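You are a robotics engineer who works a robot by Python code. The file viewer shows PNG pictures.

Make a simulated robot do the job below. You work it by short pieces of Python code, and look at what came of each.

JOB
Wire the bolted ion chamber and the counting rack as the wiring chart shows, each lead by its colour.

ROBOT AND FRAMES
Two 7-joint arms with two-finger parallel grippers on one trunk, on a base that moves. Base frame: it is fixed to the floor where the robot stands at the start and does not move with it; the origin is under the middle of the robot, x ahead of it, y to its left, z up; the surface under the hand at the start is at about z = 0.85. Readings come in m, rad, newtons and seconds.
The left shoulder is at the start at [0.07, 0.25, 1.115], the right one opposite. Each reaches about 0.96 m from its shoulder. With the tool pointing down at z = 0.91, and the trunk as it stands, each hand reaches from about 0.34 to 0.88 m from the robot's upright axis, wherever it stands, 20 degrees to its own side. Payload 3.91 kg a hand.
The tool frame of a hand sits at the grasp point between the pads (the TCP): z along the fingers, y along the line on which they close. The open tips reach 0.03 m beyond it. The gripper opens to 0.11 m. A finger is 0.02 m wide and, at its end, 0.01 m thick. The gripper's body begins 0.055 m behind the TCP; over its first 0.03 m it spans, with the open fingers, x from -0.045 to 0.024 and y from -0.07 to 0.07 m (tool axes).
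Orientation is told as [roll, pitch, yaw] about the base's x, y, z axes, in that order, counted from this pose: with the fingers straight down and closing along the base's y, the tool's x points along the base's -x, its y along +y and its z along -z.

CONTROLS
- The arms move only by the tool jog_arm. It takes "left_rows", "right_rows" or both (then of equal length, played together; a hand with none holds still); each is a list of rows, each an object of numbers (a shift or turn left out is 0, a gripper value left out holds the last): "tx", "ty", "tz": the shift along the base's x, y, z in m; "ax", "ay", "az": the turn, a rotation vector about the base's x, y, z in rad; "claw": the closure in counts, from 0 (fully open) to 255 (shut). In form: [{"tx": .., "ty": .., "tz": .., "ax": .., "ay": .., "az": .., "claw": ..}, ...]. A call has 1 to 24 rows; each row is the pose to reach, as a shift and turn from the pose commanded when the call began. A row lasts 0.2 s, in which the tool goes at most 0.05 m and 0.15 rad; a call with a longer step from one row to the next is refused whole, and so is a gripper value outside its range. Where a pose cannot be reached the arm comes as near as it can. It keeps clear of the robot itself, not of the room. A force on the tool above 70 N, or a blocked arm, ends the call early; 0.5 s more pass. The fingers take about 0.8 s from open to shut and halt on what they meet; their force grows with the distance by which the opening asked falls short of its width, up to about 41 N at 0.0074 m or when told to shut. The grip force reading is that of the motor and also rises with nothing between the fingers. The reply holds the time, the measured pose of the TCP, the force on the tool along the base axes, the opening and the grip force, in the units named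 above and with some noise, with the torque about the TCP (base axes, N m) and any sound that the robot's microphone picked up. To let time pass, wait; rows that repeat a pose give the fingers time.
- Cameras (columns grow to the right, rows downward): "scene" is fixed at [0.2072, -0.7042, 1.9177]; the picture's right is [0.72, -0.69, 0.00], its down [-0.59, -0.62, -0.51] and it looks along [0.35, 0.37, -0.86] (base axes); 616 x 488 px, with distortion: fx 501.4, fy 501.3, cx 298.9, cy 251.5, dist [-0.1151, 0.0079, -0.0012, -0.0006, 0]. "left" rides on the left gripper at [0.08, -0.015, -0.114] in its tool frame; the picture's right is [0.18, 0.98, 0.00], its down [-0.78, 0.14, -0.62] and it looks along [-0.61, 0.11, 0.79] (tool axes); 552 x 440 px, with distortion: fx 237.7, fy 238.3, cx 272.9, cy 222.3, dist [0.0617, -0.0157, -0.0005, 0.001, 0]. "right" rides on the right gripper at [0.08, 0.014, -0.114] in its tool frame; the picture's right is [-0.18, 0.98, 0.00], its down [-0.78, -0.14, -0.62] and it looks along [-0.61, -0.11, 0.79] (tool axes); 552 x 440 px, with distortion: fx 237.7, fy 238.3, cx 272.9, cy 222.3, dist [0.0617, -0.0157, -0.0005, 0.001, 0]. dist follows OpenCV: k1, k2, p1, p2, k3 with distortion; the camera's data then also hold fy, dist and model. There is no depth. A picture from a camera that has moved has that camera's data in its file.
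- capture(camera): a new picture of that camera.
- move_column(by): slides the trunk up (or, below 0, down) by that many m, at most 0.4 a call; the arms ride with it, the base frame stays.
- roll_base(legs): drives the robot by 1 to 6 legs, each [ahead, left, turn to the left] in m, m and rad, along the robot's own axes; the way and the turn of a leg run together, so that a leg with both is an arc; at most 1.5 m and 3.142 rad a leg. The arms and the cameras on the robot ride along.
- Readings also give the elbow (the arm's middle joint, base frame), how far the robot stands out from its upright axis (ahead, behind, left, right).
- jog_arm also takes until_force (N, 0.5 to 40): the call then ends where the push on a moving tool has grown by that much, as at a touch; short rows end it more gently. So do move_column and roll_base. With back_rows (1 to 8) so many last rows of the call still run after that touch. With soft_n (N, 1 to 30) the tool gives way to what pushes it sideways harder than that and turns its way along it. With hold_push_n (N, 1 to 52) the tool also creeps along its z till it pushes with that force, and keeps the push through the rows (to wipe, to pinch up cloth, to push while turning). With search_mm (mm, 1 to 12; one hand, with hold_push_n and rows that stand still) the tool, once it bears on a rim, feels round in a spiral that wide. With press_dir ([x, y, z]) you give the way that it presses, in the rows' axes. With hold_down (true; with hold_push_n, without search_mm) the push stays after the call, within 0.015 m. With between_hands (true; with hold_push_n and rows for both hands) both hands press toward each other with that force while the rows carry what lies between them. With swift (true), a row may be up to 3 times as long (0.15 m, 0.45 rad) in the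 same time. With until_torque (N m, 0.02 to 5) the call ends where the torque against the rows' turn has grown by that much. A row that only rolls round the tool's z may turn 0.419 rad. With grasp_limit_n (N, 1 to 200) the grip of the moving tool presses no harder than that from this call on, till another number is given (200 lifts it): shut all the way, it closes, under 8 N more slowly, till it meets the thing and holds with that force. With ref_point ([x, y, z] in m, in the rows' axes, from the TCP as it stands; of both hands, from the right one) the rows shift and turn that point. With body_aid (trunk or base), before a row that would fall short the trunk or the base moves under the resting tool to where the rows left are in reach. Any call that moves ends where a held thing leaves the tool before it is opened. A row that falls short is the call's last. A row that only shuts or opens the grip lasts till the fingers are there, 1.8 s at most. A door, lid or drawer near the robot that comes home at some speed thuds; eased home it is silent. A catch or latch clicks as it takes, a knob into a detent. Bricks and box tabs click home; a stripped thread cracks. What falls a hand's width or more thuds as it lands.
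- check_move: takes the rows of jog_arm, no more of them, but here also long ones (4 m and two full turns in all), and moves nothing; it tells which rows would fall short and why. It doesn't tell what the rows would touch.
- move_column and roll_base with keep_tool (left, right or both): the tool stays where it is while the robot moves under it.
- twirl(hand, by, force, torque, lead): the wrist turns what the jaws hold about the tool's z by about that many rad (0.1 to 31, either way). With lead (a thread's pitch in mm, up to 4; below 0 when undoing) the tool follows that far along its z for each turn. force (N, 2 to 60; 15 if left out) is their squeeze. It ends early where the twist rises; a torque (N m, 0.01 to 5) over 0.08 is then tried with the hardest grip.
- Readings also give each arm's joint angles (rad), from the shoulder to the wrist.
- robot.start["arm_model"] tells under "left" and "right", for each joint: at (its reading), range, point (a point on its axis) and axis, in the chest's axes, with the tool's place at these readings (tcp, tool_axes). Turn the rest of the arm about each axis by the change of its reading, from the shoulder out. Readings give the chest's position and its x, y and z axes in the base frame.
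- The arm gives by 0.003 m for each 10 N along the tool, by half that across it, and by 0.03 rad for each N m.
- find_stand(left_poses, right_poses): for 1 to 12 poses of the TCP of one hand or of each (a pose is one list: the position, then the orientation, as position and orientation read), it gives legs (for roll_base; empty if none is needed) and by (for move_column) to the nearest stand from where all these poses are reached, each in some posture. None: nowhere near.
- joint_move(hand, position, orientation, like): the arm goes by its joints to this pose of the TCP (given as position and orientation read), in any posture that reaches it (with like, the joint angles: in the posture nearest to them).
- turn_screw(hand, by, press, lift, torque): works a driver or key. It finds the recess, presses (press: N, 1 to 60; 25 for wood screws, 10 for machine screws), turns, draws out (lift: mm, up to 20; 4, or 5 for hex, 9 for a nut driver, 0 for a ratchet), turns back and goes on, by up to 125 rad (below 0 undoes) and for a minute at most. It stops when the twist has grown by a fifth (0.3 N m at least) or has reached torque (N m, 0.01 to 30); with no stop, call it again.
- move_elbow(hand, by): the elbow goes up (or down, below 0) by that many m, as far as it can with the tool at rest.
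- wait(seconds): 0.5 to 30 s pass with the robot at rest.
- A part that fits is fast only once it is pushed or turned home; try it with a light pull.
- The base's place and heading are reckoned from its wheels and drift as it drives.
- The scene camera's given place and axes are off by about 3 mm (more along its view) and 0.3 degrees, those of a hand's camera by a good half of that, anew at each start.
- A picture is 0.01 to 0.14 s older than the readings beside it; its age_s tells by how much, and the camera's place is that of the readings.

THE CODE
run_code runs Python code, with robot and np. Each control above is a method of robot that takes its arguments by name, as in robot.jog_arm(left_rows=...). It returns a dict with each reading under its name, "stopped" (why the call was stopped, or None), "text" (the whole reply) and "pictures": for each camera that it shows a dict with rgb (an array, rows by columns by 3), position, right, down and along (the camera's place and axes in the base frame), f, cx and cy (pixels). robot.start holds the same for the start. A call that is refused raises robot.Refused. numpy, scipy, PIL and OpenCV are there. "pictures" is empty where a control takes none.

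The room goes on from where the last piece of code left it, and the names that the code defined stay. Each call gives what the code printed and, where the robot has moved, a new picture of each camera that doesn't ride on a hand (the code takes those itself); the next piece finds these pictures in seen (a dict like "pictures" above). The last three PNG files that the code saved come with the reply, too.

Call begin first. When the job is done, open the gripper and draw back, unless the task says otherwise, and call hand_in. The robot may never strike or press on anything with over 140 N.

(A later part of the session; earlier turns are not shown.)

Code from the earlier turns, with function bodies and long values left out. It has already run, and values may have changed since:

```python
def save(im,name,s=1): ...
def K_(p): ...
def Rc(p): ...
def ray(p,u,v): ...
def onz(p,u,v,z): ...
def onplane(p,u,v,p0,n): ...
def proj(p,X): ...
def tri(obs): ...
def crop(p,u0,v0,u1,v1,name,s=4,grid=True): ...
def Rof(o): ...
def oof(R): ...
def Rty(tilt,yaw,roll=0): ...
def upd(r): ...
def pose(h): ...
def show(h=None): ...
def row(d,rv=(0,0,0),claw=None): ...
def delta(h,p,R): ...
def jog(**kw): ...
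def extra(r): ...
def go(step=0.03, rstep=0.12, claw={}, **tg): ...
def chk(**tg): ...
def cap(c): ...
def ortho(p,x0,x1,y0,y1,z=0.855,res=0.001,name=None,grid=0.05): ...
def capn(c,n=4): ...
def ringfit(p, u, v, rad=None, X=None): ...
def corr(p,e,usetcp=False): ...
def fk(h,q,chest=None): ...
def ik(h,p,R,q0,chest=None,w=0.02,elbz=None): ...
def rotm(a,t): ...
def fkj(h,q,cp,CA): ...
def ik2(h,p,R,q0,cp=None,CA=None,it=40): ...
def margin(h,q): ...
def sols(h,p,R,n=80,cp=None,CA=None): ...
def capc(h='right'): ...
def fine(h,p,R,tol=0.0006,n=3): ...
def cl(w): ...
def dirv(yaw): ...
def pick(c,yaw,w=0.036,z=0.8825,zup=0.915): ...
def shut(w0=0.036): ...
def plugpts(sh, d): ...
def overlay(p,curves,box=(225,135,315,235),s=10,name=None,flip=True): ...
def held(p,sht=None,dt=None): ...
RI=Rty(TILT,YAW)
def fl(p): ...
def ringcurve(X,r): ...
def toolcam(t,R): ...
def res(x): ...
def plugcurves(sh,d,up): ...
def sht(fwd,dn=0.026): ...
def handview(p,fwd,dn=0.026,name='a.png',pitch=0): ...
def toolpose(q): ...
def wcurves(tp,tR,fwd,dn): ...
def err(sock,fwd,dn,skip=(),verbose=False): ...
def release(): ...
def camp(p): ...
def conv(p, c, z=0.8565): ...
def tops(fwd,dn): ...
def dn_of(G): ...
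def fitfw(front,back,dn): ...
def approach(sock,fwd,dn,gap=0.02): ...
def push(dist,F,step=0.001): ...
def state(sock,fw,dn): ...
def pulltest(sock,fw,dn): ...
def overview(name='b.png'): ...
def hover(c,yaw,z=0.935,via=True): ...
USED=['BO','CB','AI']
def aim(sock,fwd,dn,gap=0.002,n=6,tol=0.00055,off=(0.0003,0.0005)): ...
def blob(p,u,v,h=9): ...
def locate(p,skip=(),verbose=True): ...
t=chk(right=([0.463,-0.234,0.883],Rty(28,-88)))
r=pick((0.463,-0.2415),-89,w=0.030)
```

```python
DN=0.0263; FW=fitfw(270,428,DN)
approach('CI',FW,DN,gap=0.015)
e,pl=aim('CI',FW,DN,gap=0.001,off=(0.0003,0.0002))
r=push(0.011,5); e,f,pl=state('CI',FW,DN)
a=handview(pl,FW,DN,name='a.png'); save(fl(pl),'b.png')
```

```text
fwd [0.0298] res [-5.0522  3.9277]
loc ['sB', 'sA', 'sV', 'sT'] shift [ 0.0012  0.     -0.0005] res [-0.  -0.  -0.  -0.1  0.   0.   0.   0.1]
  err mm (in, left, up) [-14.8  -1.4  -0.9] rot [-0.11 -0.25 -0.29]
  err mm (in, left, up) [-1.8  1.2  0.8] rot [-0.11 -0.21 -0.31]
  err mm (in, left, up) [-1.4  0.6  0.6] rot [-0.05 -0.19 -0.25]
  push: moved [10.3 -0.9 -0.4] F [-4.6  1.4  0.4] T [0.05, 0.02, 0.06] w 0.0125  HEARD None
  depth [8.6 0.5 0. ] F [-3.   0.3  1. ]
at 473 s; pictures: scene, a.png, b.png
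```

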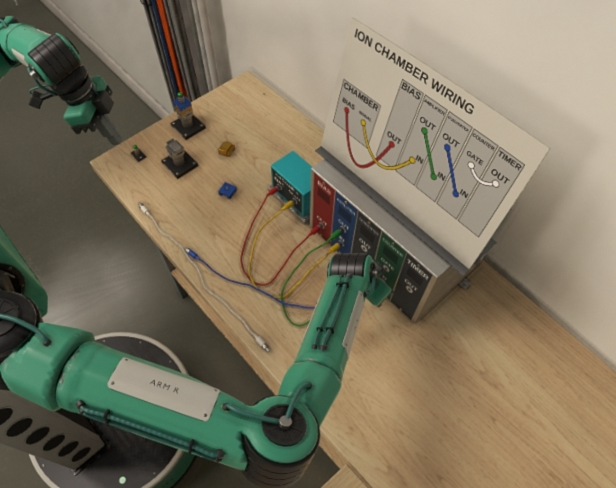

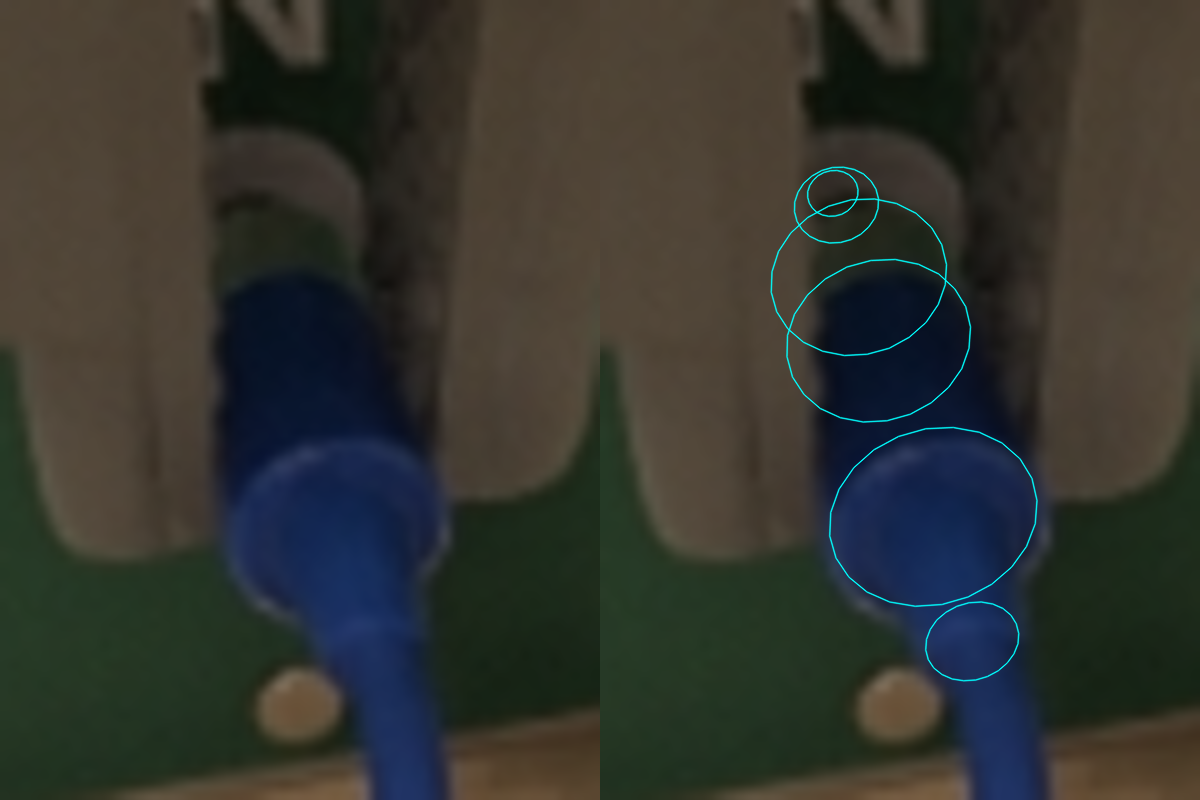

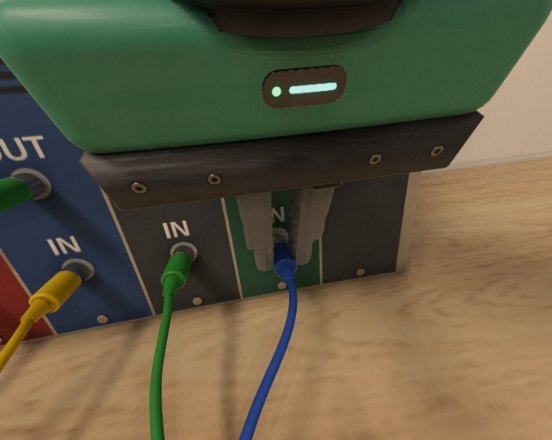

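```python
r=push(0.011,17); e,f,pl=state('CI',FW,DN)
a=handview(pl,FW,DN,name='a.png')
if r.get('heard')=='snap' and pulltest('CI',FW,DN):
    release(); USED.append('CI'); p1=capc()
    go(left=([0.42,0.33,1.25],Rty(15,-30)))
    p,a=overview(); save(np.hstack([fl(p1),fl(p)]),'c.png'); save(a,'b.png'); show('right')
```

```text
push: moved [ 7.6  0.2 -0.2] F [-13.8   1.2  -0.8] T [0.05, 0.39, 0.05] w 0.0125  HEARD snap
  depth [15.4  0.4 -0. ] F [-12.9   0.9   0. ]
  depth [15.4  0.4 -0. ] F [-13.5  -0.    0. ]
  depth [15.4  0.5  0.1] F [-7.7 -0.8  1.3]
  depth [15.2  0.5  0.2] F [-2.1  0.5 -0.3]
  depth [15.3  0.5  0.2] F [ 2.6 -0.4 -0.2]
  depth [15.1  0.5  0.2] F [ 9.6 -0.1 -2.7]
holds
right p [ 0.5218 -0.2729  1.1706] o [ 0.1 -0.3 -0.1] F [0.4, -0.1, -0.2] T [-0.03, 0.01, 0.0] w 0.0307 gf 0.1 
    q [1.7, 0.991, -1.522, 1.993, 1.695, -1.676, 1.009] elb [0.3009, -0.5758, 1.3178]
at 494 s; pictures: scene, a.png, c.png, b.png
```

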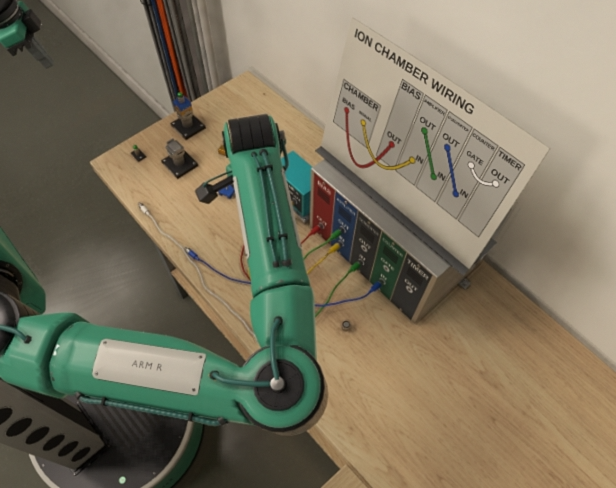

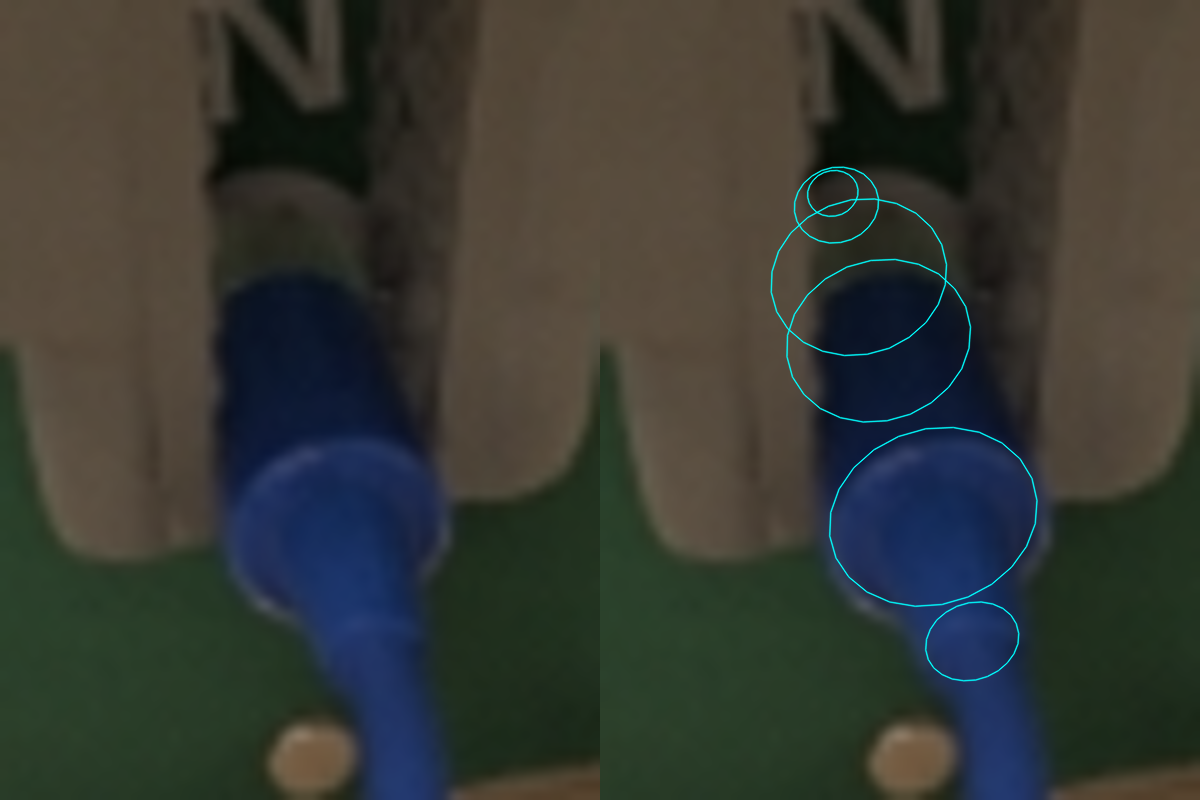

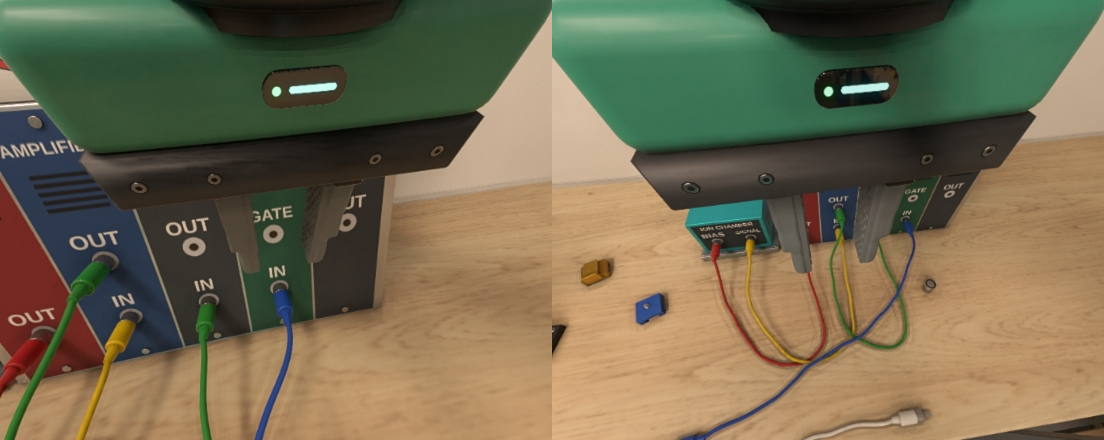

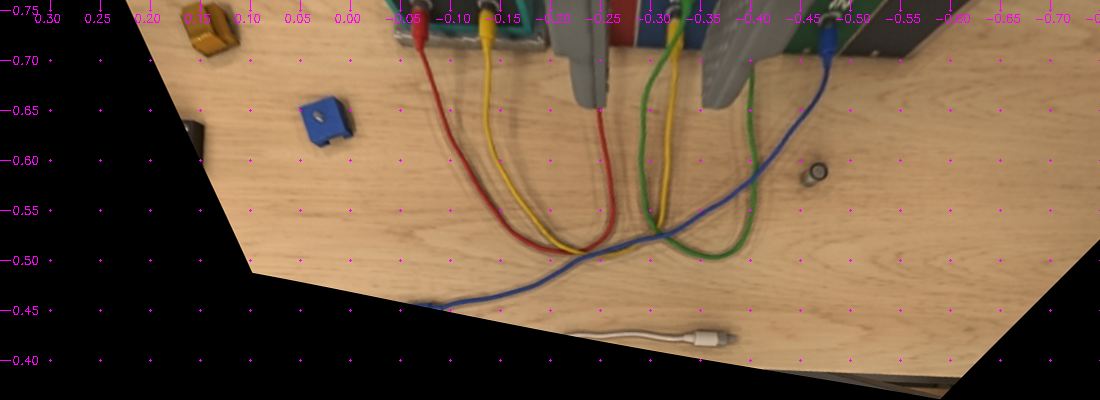

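```python
print(chk(right=([0.45,-0.08,1.02],Rty(28,95))))
go(right=([0.47,-0.14,1.10],Rty(22,50)))
p=hover((0.45,-0.07),95)
```

```text
every row is in reach
SHORT right [ 0.0037 -0.0035  0.0011] [0.0078 0.0031 0.0006] .52, 0.904, -1.536, 2.3, 1.34, -1.262, 0.552]
right_elbow: [0.3322, -0.5496, 1.2717]
right joints allow a turn about the tool's z of: [2.443, -3.491]
trunk travel left (down, up): [-0.722, 0.218]
robot x, y, heading: [0.0021, -0.0038, 0.002]
stands out: [0.511, 0.29, 0.713, 0.621]
chest position: [0.0041, 0.0006, 1.2853]
chest axes: [[1.0, 0.0, -0.0029], [0.0, 1.0, -0.0005], [0.0029, 0.0005, 1.0]]
right p [ 0.4499 -0.0789  0.9326] o [ -0.2 -28.1  95.2] F [-0.2, -0.6, 0.6] T [0.02, 0.01, 0.03] w 0.0344 gf 0.1 
    q [1.23, 0.775, -1.696, 2.053, 1.368, -0.909, -0.41] elb [0.3476, -0.5166, 1.186]
at 500 s; pictures: scene, b.png, a.png
```

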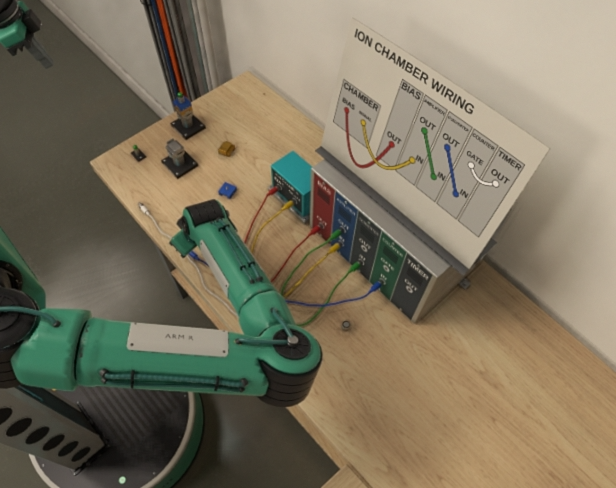

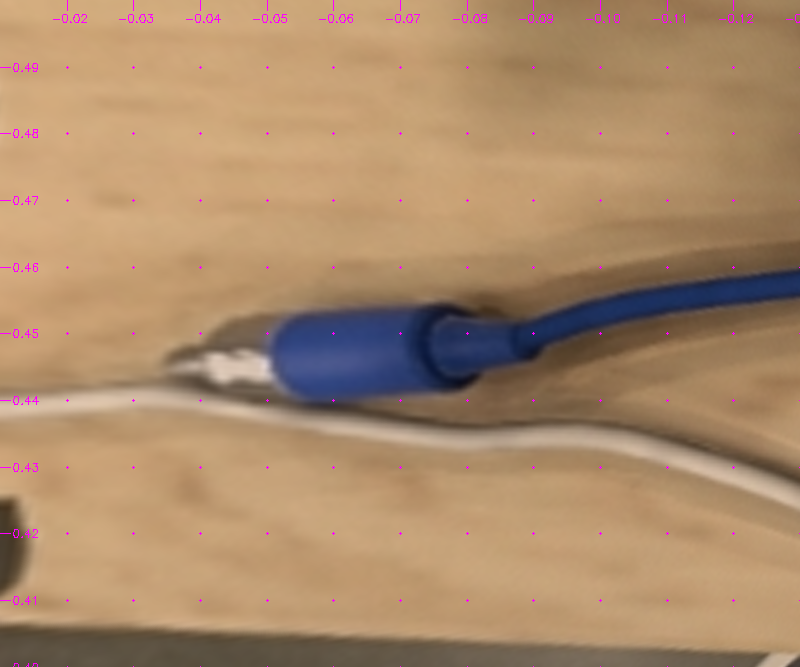

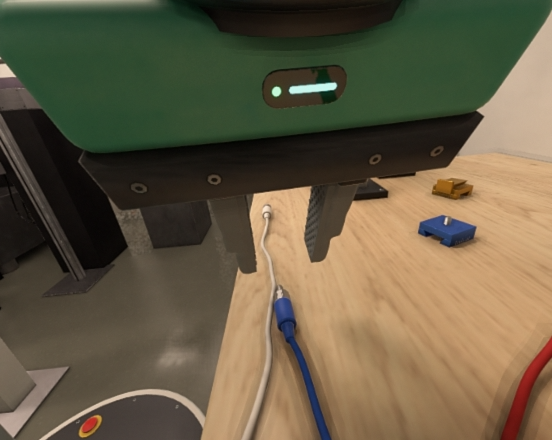

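```python
r=pick((0.447,-0.066),94,w=0.026,z=0.8865)
if not r['stopped']:
    jog(right_rows=[row([0,0,0],claw=cl(0.020)),row([0,0,0],claw=cl(0.017)),row([0,0,0])])
    r=jog(right_rows=[row([0.003*(i+1),0,-0.003 if i>=6 else 0]) for i in range(12)],until_force=5); show('right')
    jog(right_rows=[row([0,0,0],claw=cl(0.026)),row([0,0,0],claw=cl(0.032)),row([0,0,0.01]),row([0,0,0.025])])
    p=hover((0.482,-0.07),94,via=False)
```

```text
right p [ 0.4479 -0.0736  0.8861] o [  0.1 -28.   93.9] F [0.8, 0.4, 0.3] T [0.06, 0.01, -0.01] w 0.0263 gf 0.1 
    q [1.15, 0.742, -1.723, 1.99, 1.285, -0.853, -0.398] elb [0.3513, -0.5025, 1.1586]
right p [ 0.4839 -0.0741  0.8833] o [  0.1 -28.2  94. ] F [-0.2, -0.9, -0.2] T [-0.01, 0.01, 0.03] w 0.0171 gf 0.2 
    q [1.159, 0.712, -1.696, 1.885, 1.375, -0.859, -0.504] elb [0.3553, -0.4971, 1.1585]
right p [ 0.483  -0.0796  0.9339] o [ -0.1 -28.2  94. ] F [0.2, 0.1, 1.0] T [-0.02, 0.01, 0.01] w 0.0341 gf 0.1 
    q [1.237, 0.752, -1.672, 1.967, 1.431, -0.916, -0.469] elb [0.3573, -0.509, 1.1843]
at 514 s; pictures: scene, b.png, a.png
```

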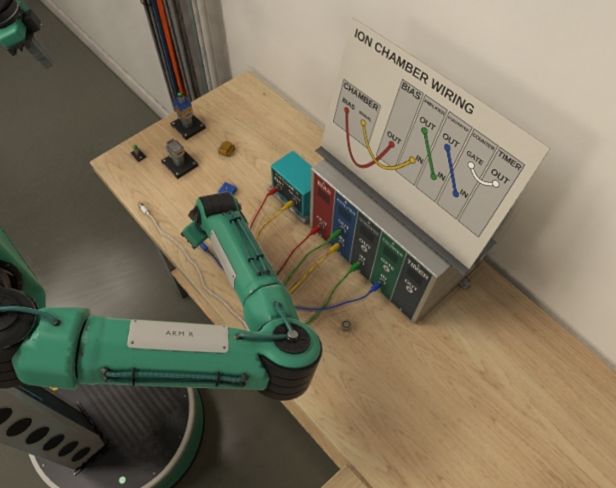

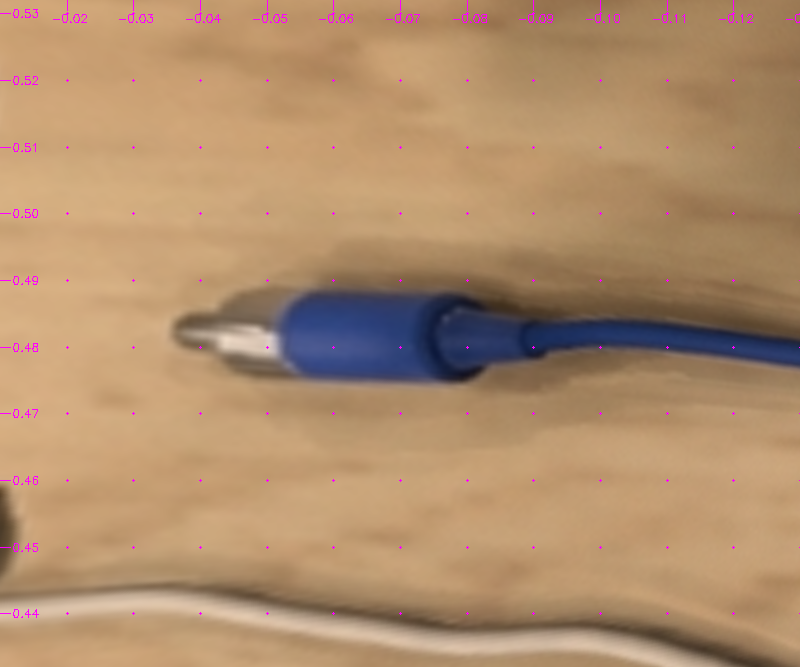

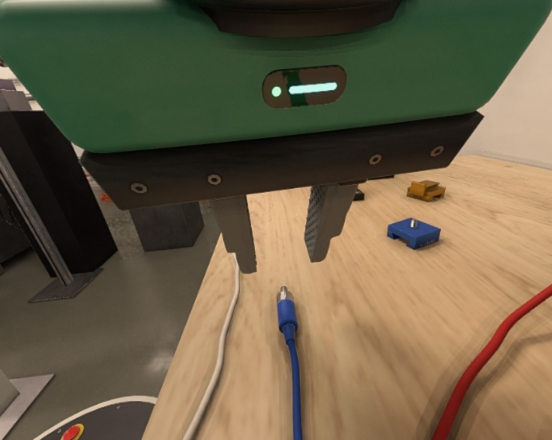

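```python
r=pick((0.4815,-0.072),89,w=0.030)
if not r['stopped']:
    shut(0.030); G=capc(); print(dn_of(G)); DN=0.026; _=handview(G,0.034,DN)
    go(right=([0.483,-0.09,0.96],Rty(28,87)),step=0.012)
    go(right=([0.54,-0.19,1.08],Rty(28,35)),step=0.015,rstep=0.07)
    go(right=([0.61,-0.31,1.07],Rty(28,-10)),step=0.012,rstep=0.07)
    go(left=([0.42,0.0,1.15],Rty(20,-60)),claw={'left':0})
    q1=capc('left')
    go(right=([0.635,-0.38,1.02],RI),step=0.01,rstep=0.07)
    q2=capc('left')
    p=capc(); _=handview(p,0.034,DN,name='b.png'); show('right')
    save(np.vstack([fl(q)[180:340,170:450] for q in (q1,q2)]),'c.png',4)
```

```text
right p [ 0.4803 -0.0801  0.8814] o [  0.1 -28.2  88.8] F [-0.3, 0.1, 0.0] T [-0.02, 0.05, 0.0] w 0.0303 gf 0.1 
    q [1.155, 0.733, -1.712, 1.915, 1.304, -0.826, -0.374] elb [0.3537, -0.5049, 1.163]
right p [ 0.4806 -0.0817  0.8816] o [  0.2 -28.2  88.8] F [0.4, 0.4, -0.1] T [0.02, 0.03, 0.0] w 0.0126 gf 37.3 
    q [1.155, 0.735, -1.712, 1.913, 1.309, -0.827, -0.379] elb [0.3537, -0.5049, 1.163]
dz cam, tcp -0.000936750487041671 -0.0008598259891071658
0.024101711761925583
right p [ 0.6354 -0.379   1.021 ] o [  0.  -27.9  -2.3] F [-0.3, 0.1, -0.3] T [0.01, -0.03, 0.03] w 0.0126 gf 38.5 
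    q [1.342, 1.126, -1.534, 1.85, 1.051, -1.101, 0.887] elb [0.2573, -0.605, 1.2416]
at 540 s; pictures: scene, a.png, b.png, c.png
```

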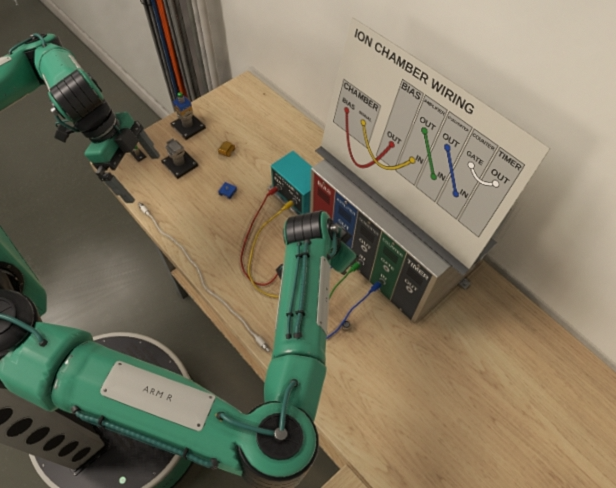

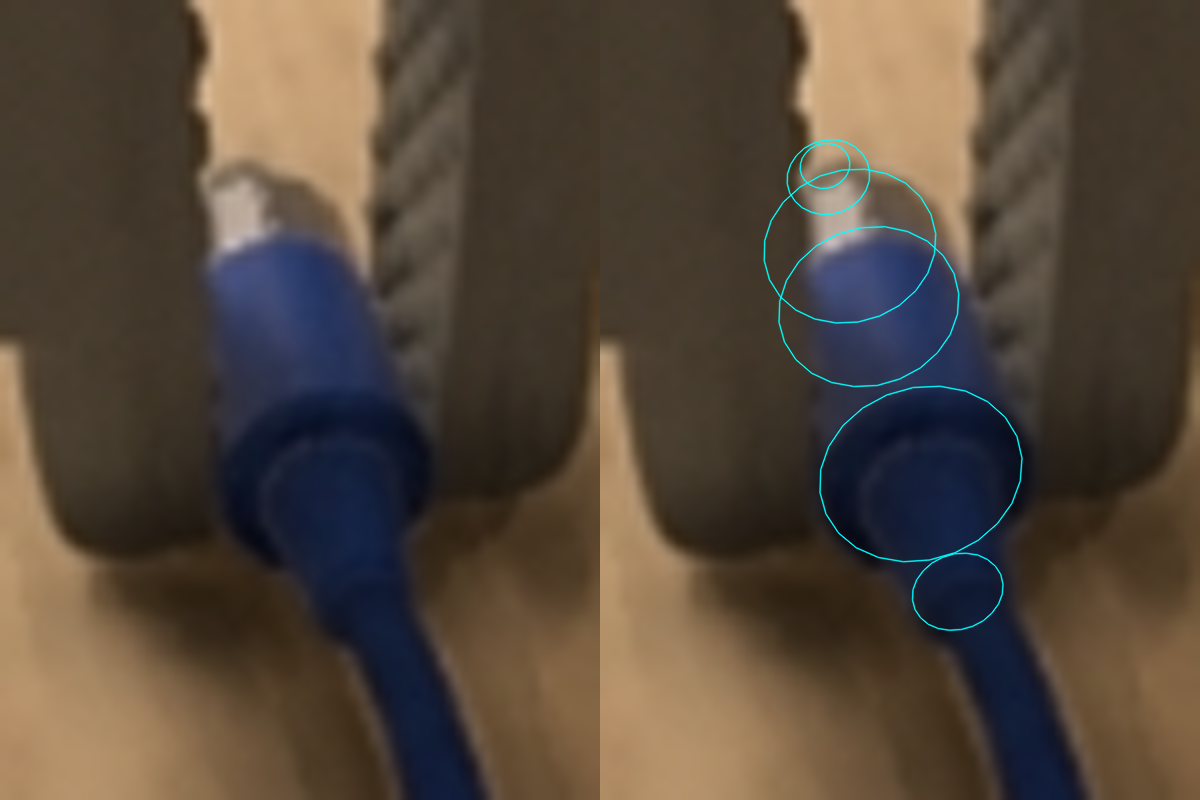

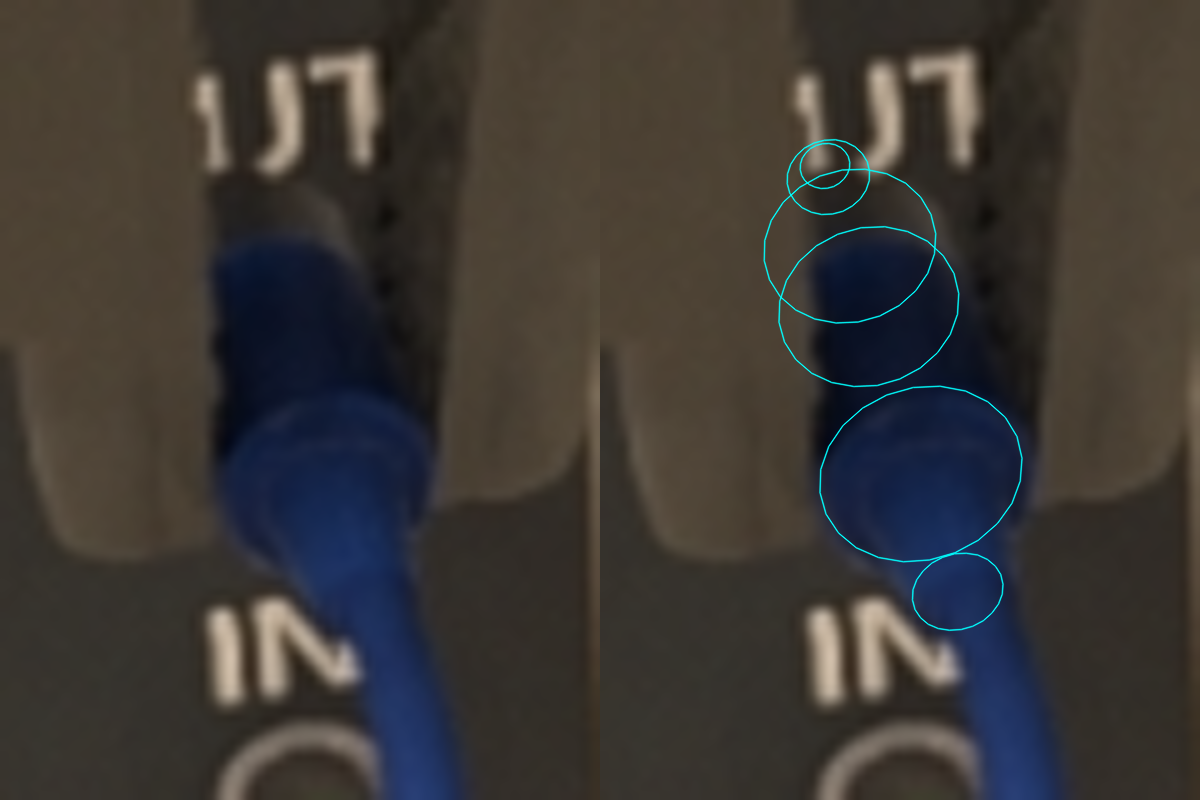

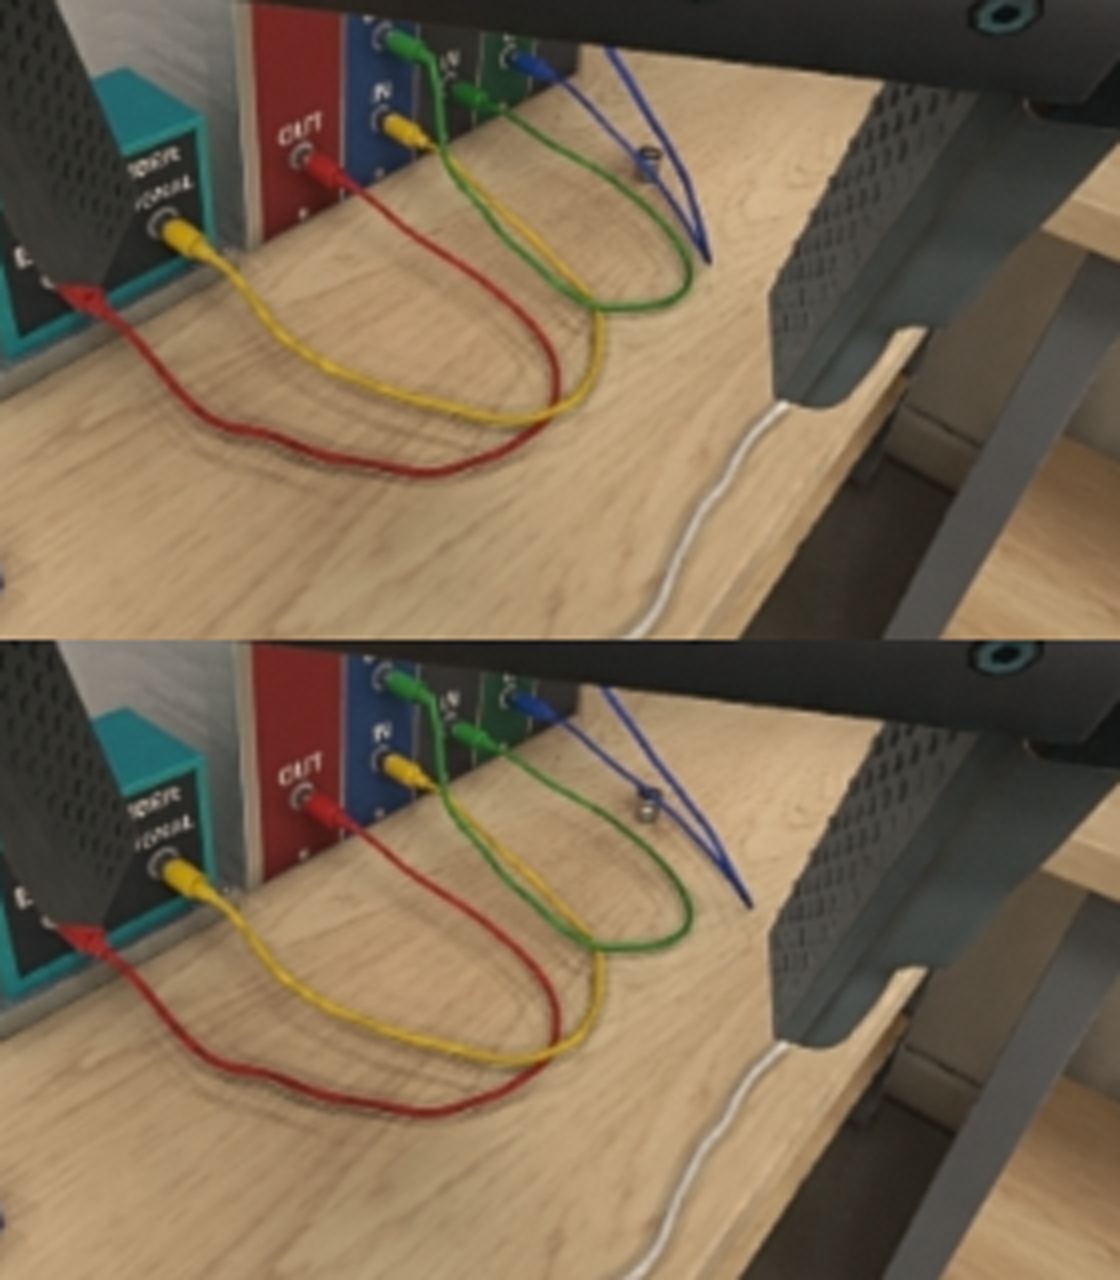

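```python
DN=0.0262; FW=fitfw(234,391,DN)
approach('VO',FW,DN,gap=0.015)
e,pl=aim('VO',FW,DN,gap=0.001,off=(0.0003,0.0002))
r=push(0.011,5); e,f,pl=state('VO',FW,DN)
a=handview(pl,FW,DN,name='a.png'); q=capc('left'); save(np.hstack([fl(pl),fl(q)]),'b.png')
```

```text
fwd [0.0342] res [-0.7202  0.5637]
loc ['CG', 'TO', 'sB', 'sA', 'sV', 'sC', 'sT'] shift [ 0.0007 -0.0013 -0.0012] res [ 0.   0.   0.   0.  -0.   0.   0.  -0.1 -0.3  0.   0.   0.   0.  -0.1]
  err mm (in, left, up) [-16.8   2.8  -1.5] rot [ 0.17 -0.15  0.07]
  err mm (in, left, up) [-0.5 -0.9 -0.2] rot [ 0.22 -0.11  0.12]
  err mm (in, left, up) [-1.5  0.1  0. ] rot [ 0.18 -0.09  0.1 ]
  push: moved [ 8.  -0.1  0.3] F [-0.3 -0.  -0.7] T [0.02, 0.03, -0.03] w 0.0126 stop HEARD None
  depth [ 6.4  0.6 -0.1] F [0.7 0.1 1.1]
at 549 s; pictures: scene, a.png, b.png
```

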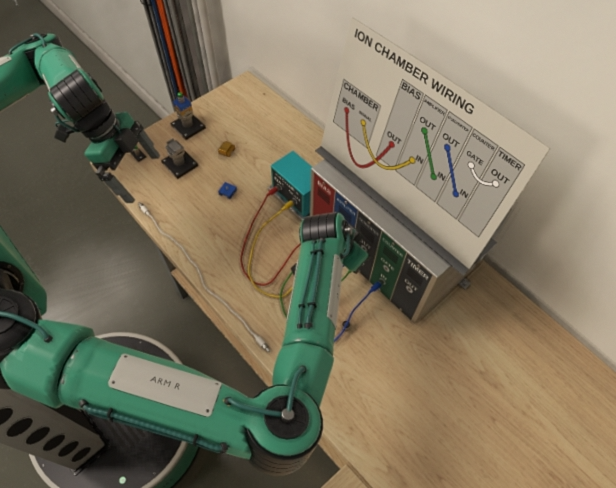

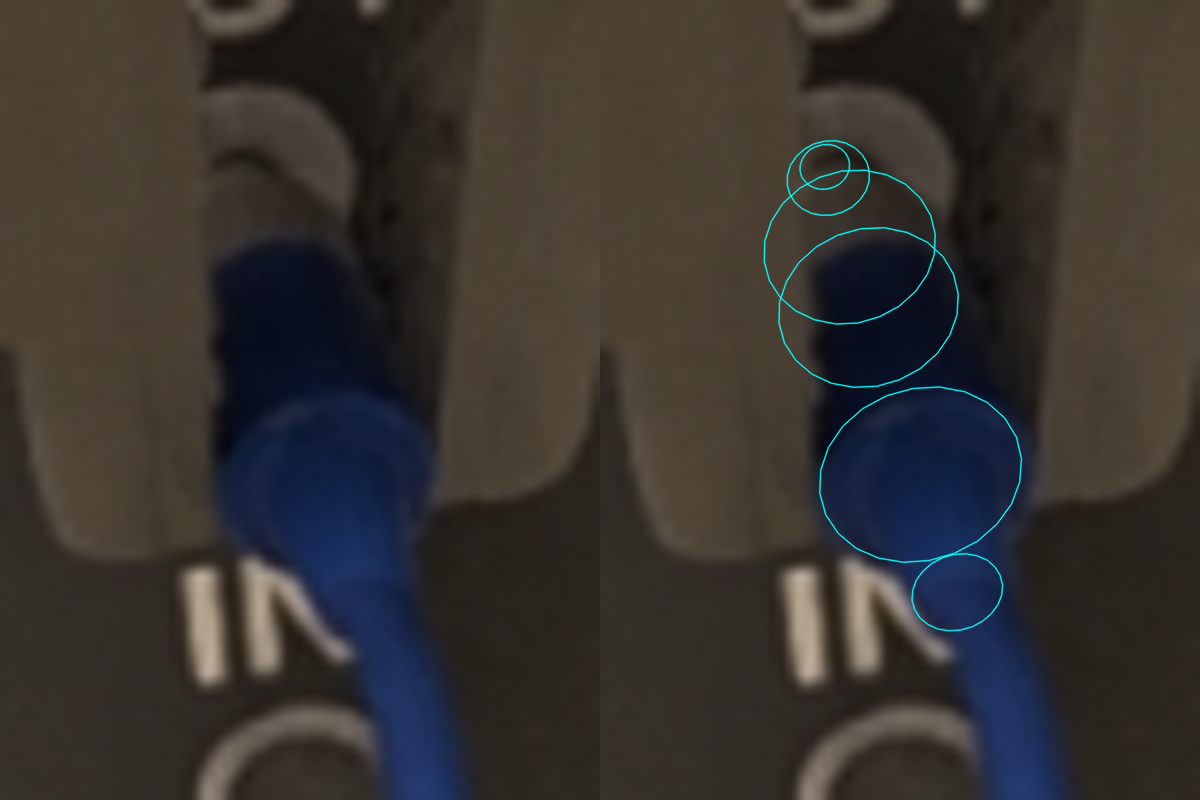

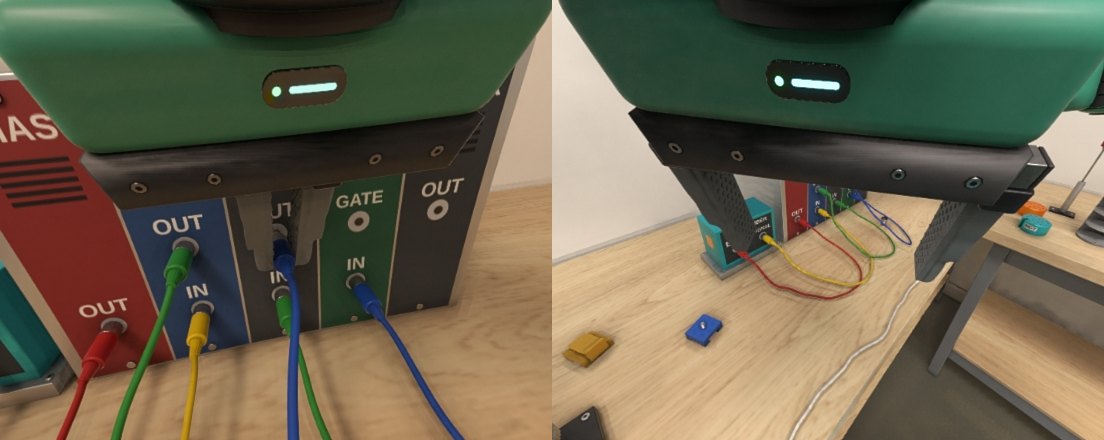

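```python
r=push(0.014,17); e,f,pl=state('VO',FW,DN)
a=handview(pl,FW,DN,name='c.png')
if r.get('heard')=='snap' and pulltest('VO',FW,DN):
    release(); USED.append('VO'); p1=capc()
    go(left=([0.43,0.15,1.18],Rty(18,-50)))
    go(right=([0.53,-0.38,1.10],Rty(28,-30)))
    p=hover((0.421,-0.351),-90)
```

```text
push: moved [11.   0.6 -0.5] F [-9.1 -0.   1.1] T [0.04, 0.19, -0.02] w 0.0126  HEARD snap
  depth [16.8  0.4 -0.4] F [-8.   0.9  0.8]
  depth [16.8  0.4 -0.4] F [-8.1  0.3  2.1]
  depth [16.8  0.4 -0.3] F [-1.9  1.1 -2.1]
  depth [16.9  0.3 -0.2] F [ 3.9  0.6 -3.7]
holds
right p [ 0.4192 -0.3421  0.9363] o [  0.2 -28.2 -90.1] F [-1.2, 0.0, 0.4] T [0.0, -0.03, -0.01] w 0.0337 gf 0.0 
    q [1.117, 1.031, -1.587, 2.192, 0.96, -1.843, 2.77] elb [0.2676, -0.5838, 1.1815]
at 570 s; pictures: scene, c.png, b.png, a.png
```

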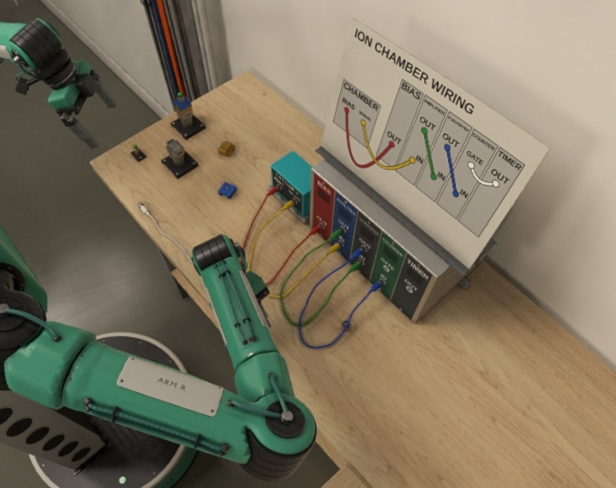

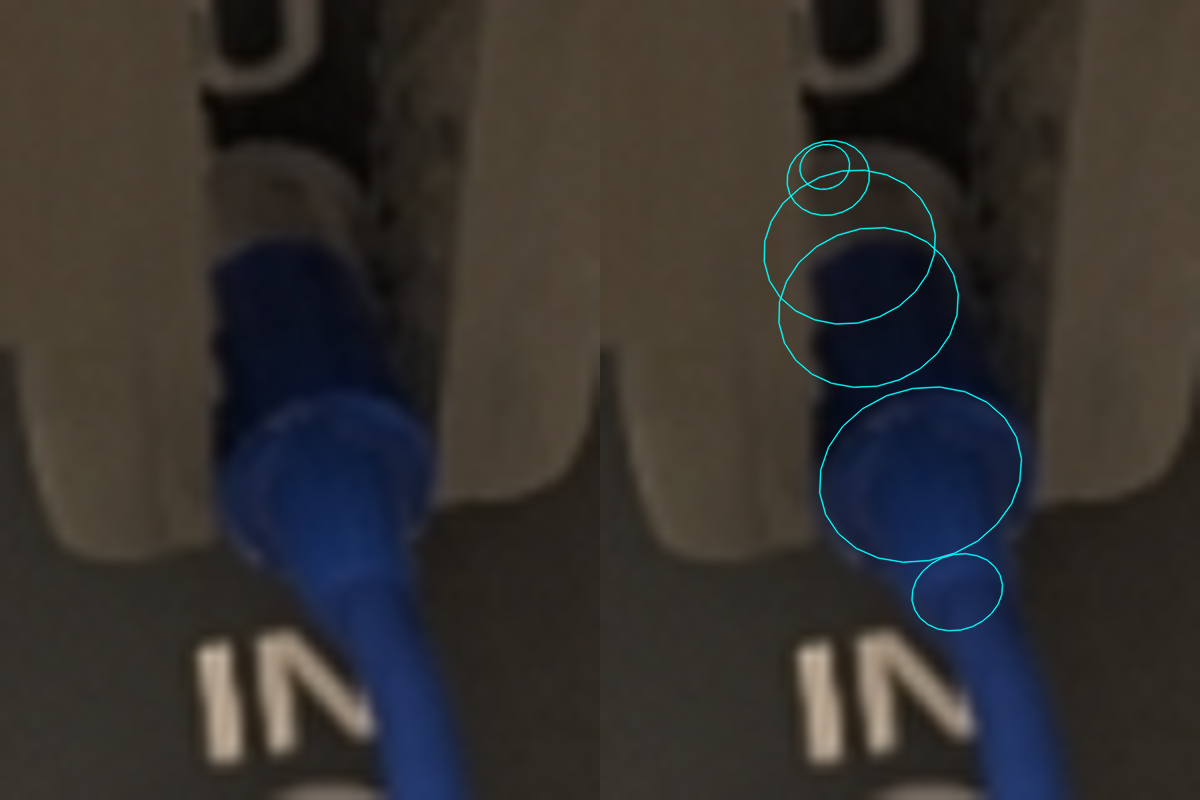

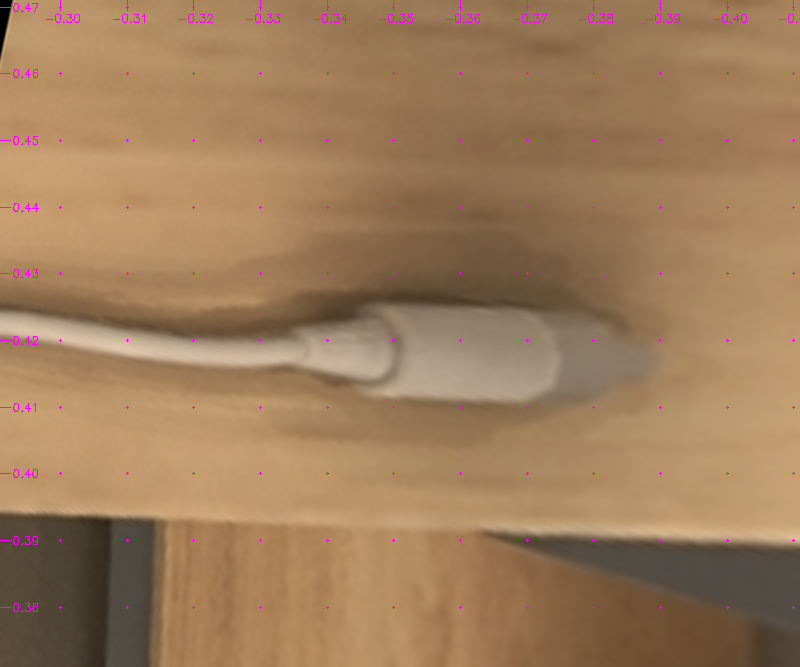

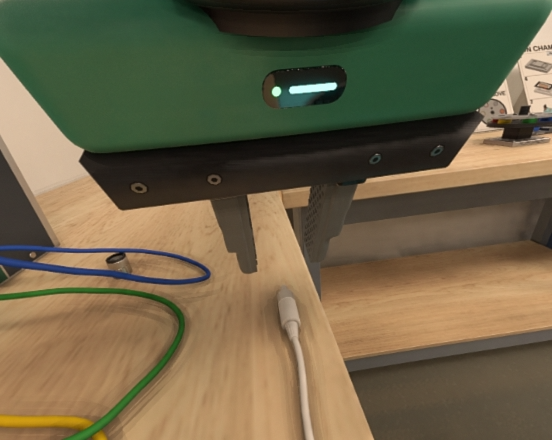

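```python
r=pick((0.4185,-0.352),-92,w=0.028)
if not r['stopped']:
    shut(0.028); G=capc(); print(dn_of(G)); DN=0.026; _=handview(G,0.034,DN)
    go(right=([0.43,-0.345,0.94],Rty(28,-88)),step=0.012)
    go(right=([0.55,-0.40,1.04],Rty(28,-70)),step=0.012)
    go(right=([0.60,-0.51,1.05],Rty(28,-55)),step=0.012)
    q1=capc('left')
    go(right=([0.635,-0.515,1.03],RI),step=0.012,rstep=0.06)
    q2=capc('left')
    p=capc(); _=handview(p,0.034,DN,name='b.png'); show('right')
    save(np.vstack([fl(q)[170:400] for q in (q1,q2)]),'c.png',2)
```

```text
right p [ 0.4185 -0.3439  0.8837] o [ -0.1 -27.7 -92. ] F [0.2, 0.0, -0.7] T [0.01, -0.01, 0.03] w 0.0278 gf 0.2 
    q [1.026, 1.004, -1.609, 2.107, 0.881, -1.763, 2.793] elb [0.2689, -0.5762, 1.1566]
right p [ 0.4189 -0.3432  0.8831] o [  0.2 -27.7 -92.1] F [-0.9, 1.2, -0.4] T [-0.01, -0.01, 0.0] w 0.0121 gf 39.0 
    q [1.023, 1.005, -1.609, 2.112, 0.876, -1.761, 2.796] elb [0.2666, -0.5768, 1.1591]
dz cam, tcp 0.0005183277971975153 0.000480216385422616
0.025499272091310067
right p [ 0.6357 -0.5165  1.03  ] o [  0.2 -27.7  -2.3] F [0.2, 0.6, 0.0] T [0.02, 0.01, -0.03] w 0.0123 gf 40.8 
    q [1.339, 1.295, -1.482, 1.672, 1.272, -1.004, 0.496] elb [0.1962, -0.6303, 1.2499]
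at 592 s; pictures: scene, a.png, b.png, c.png
```

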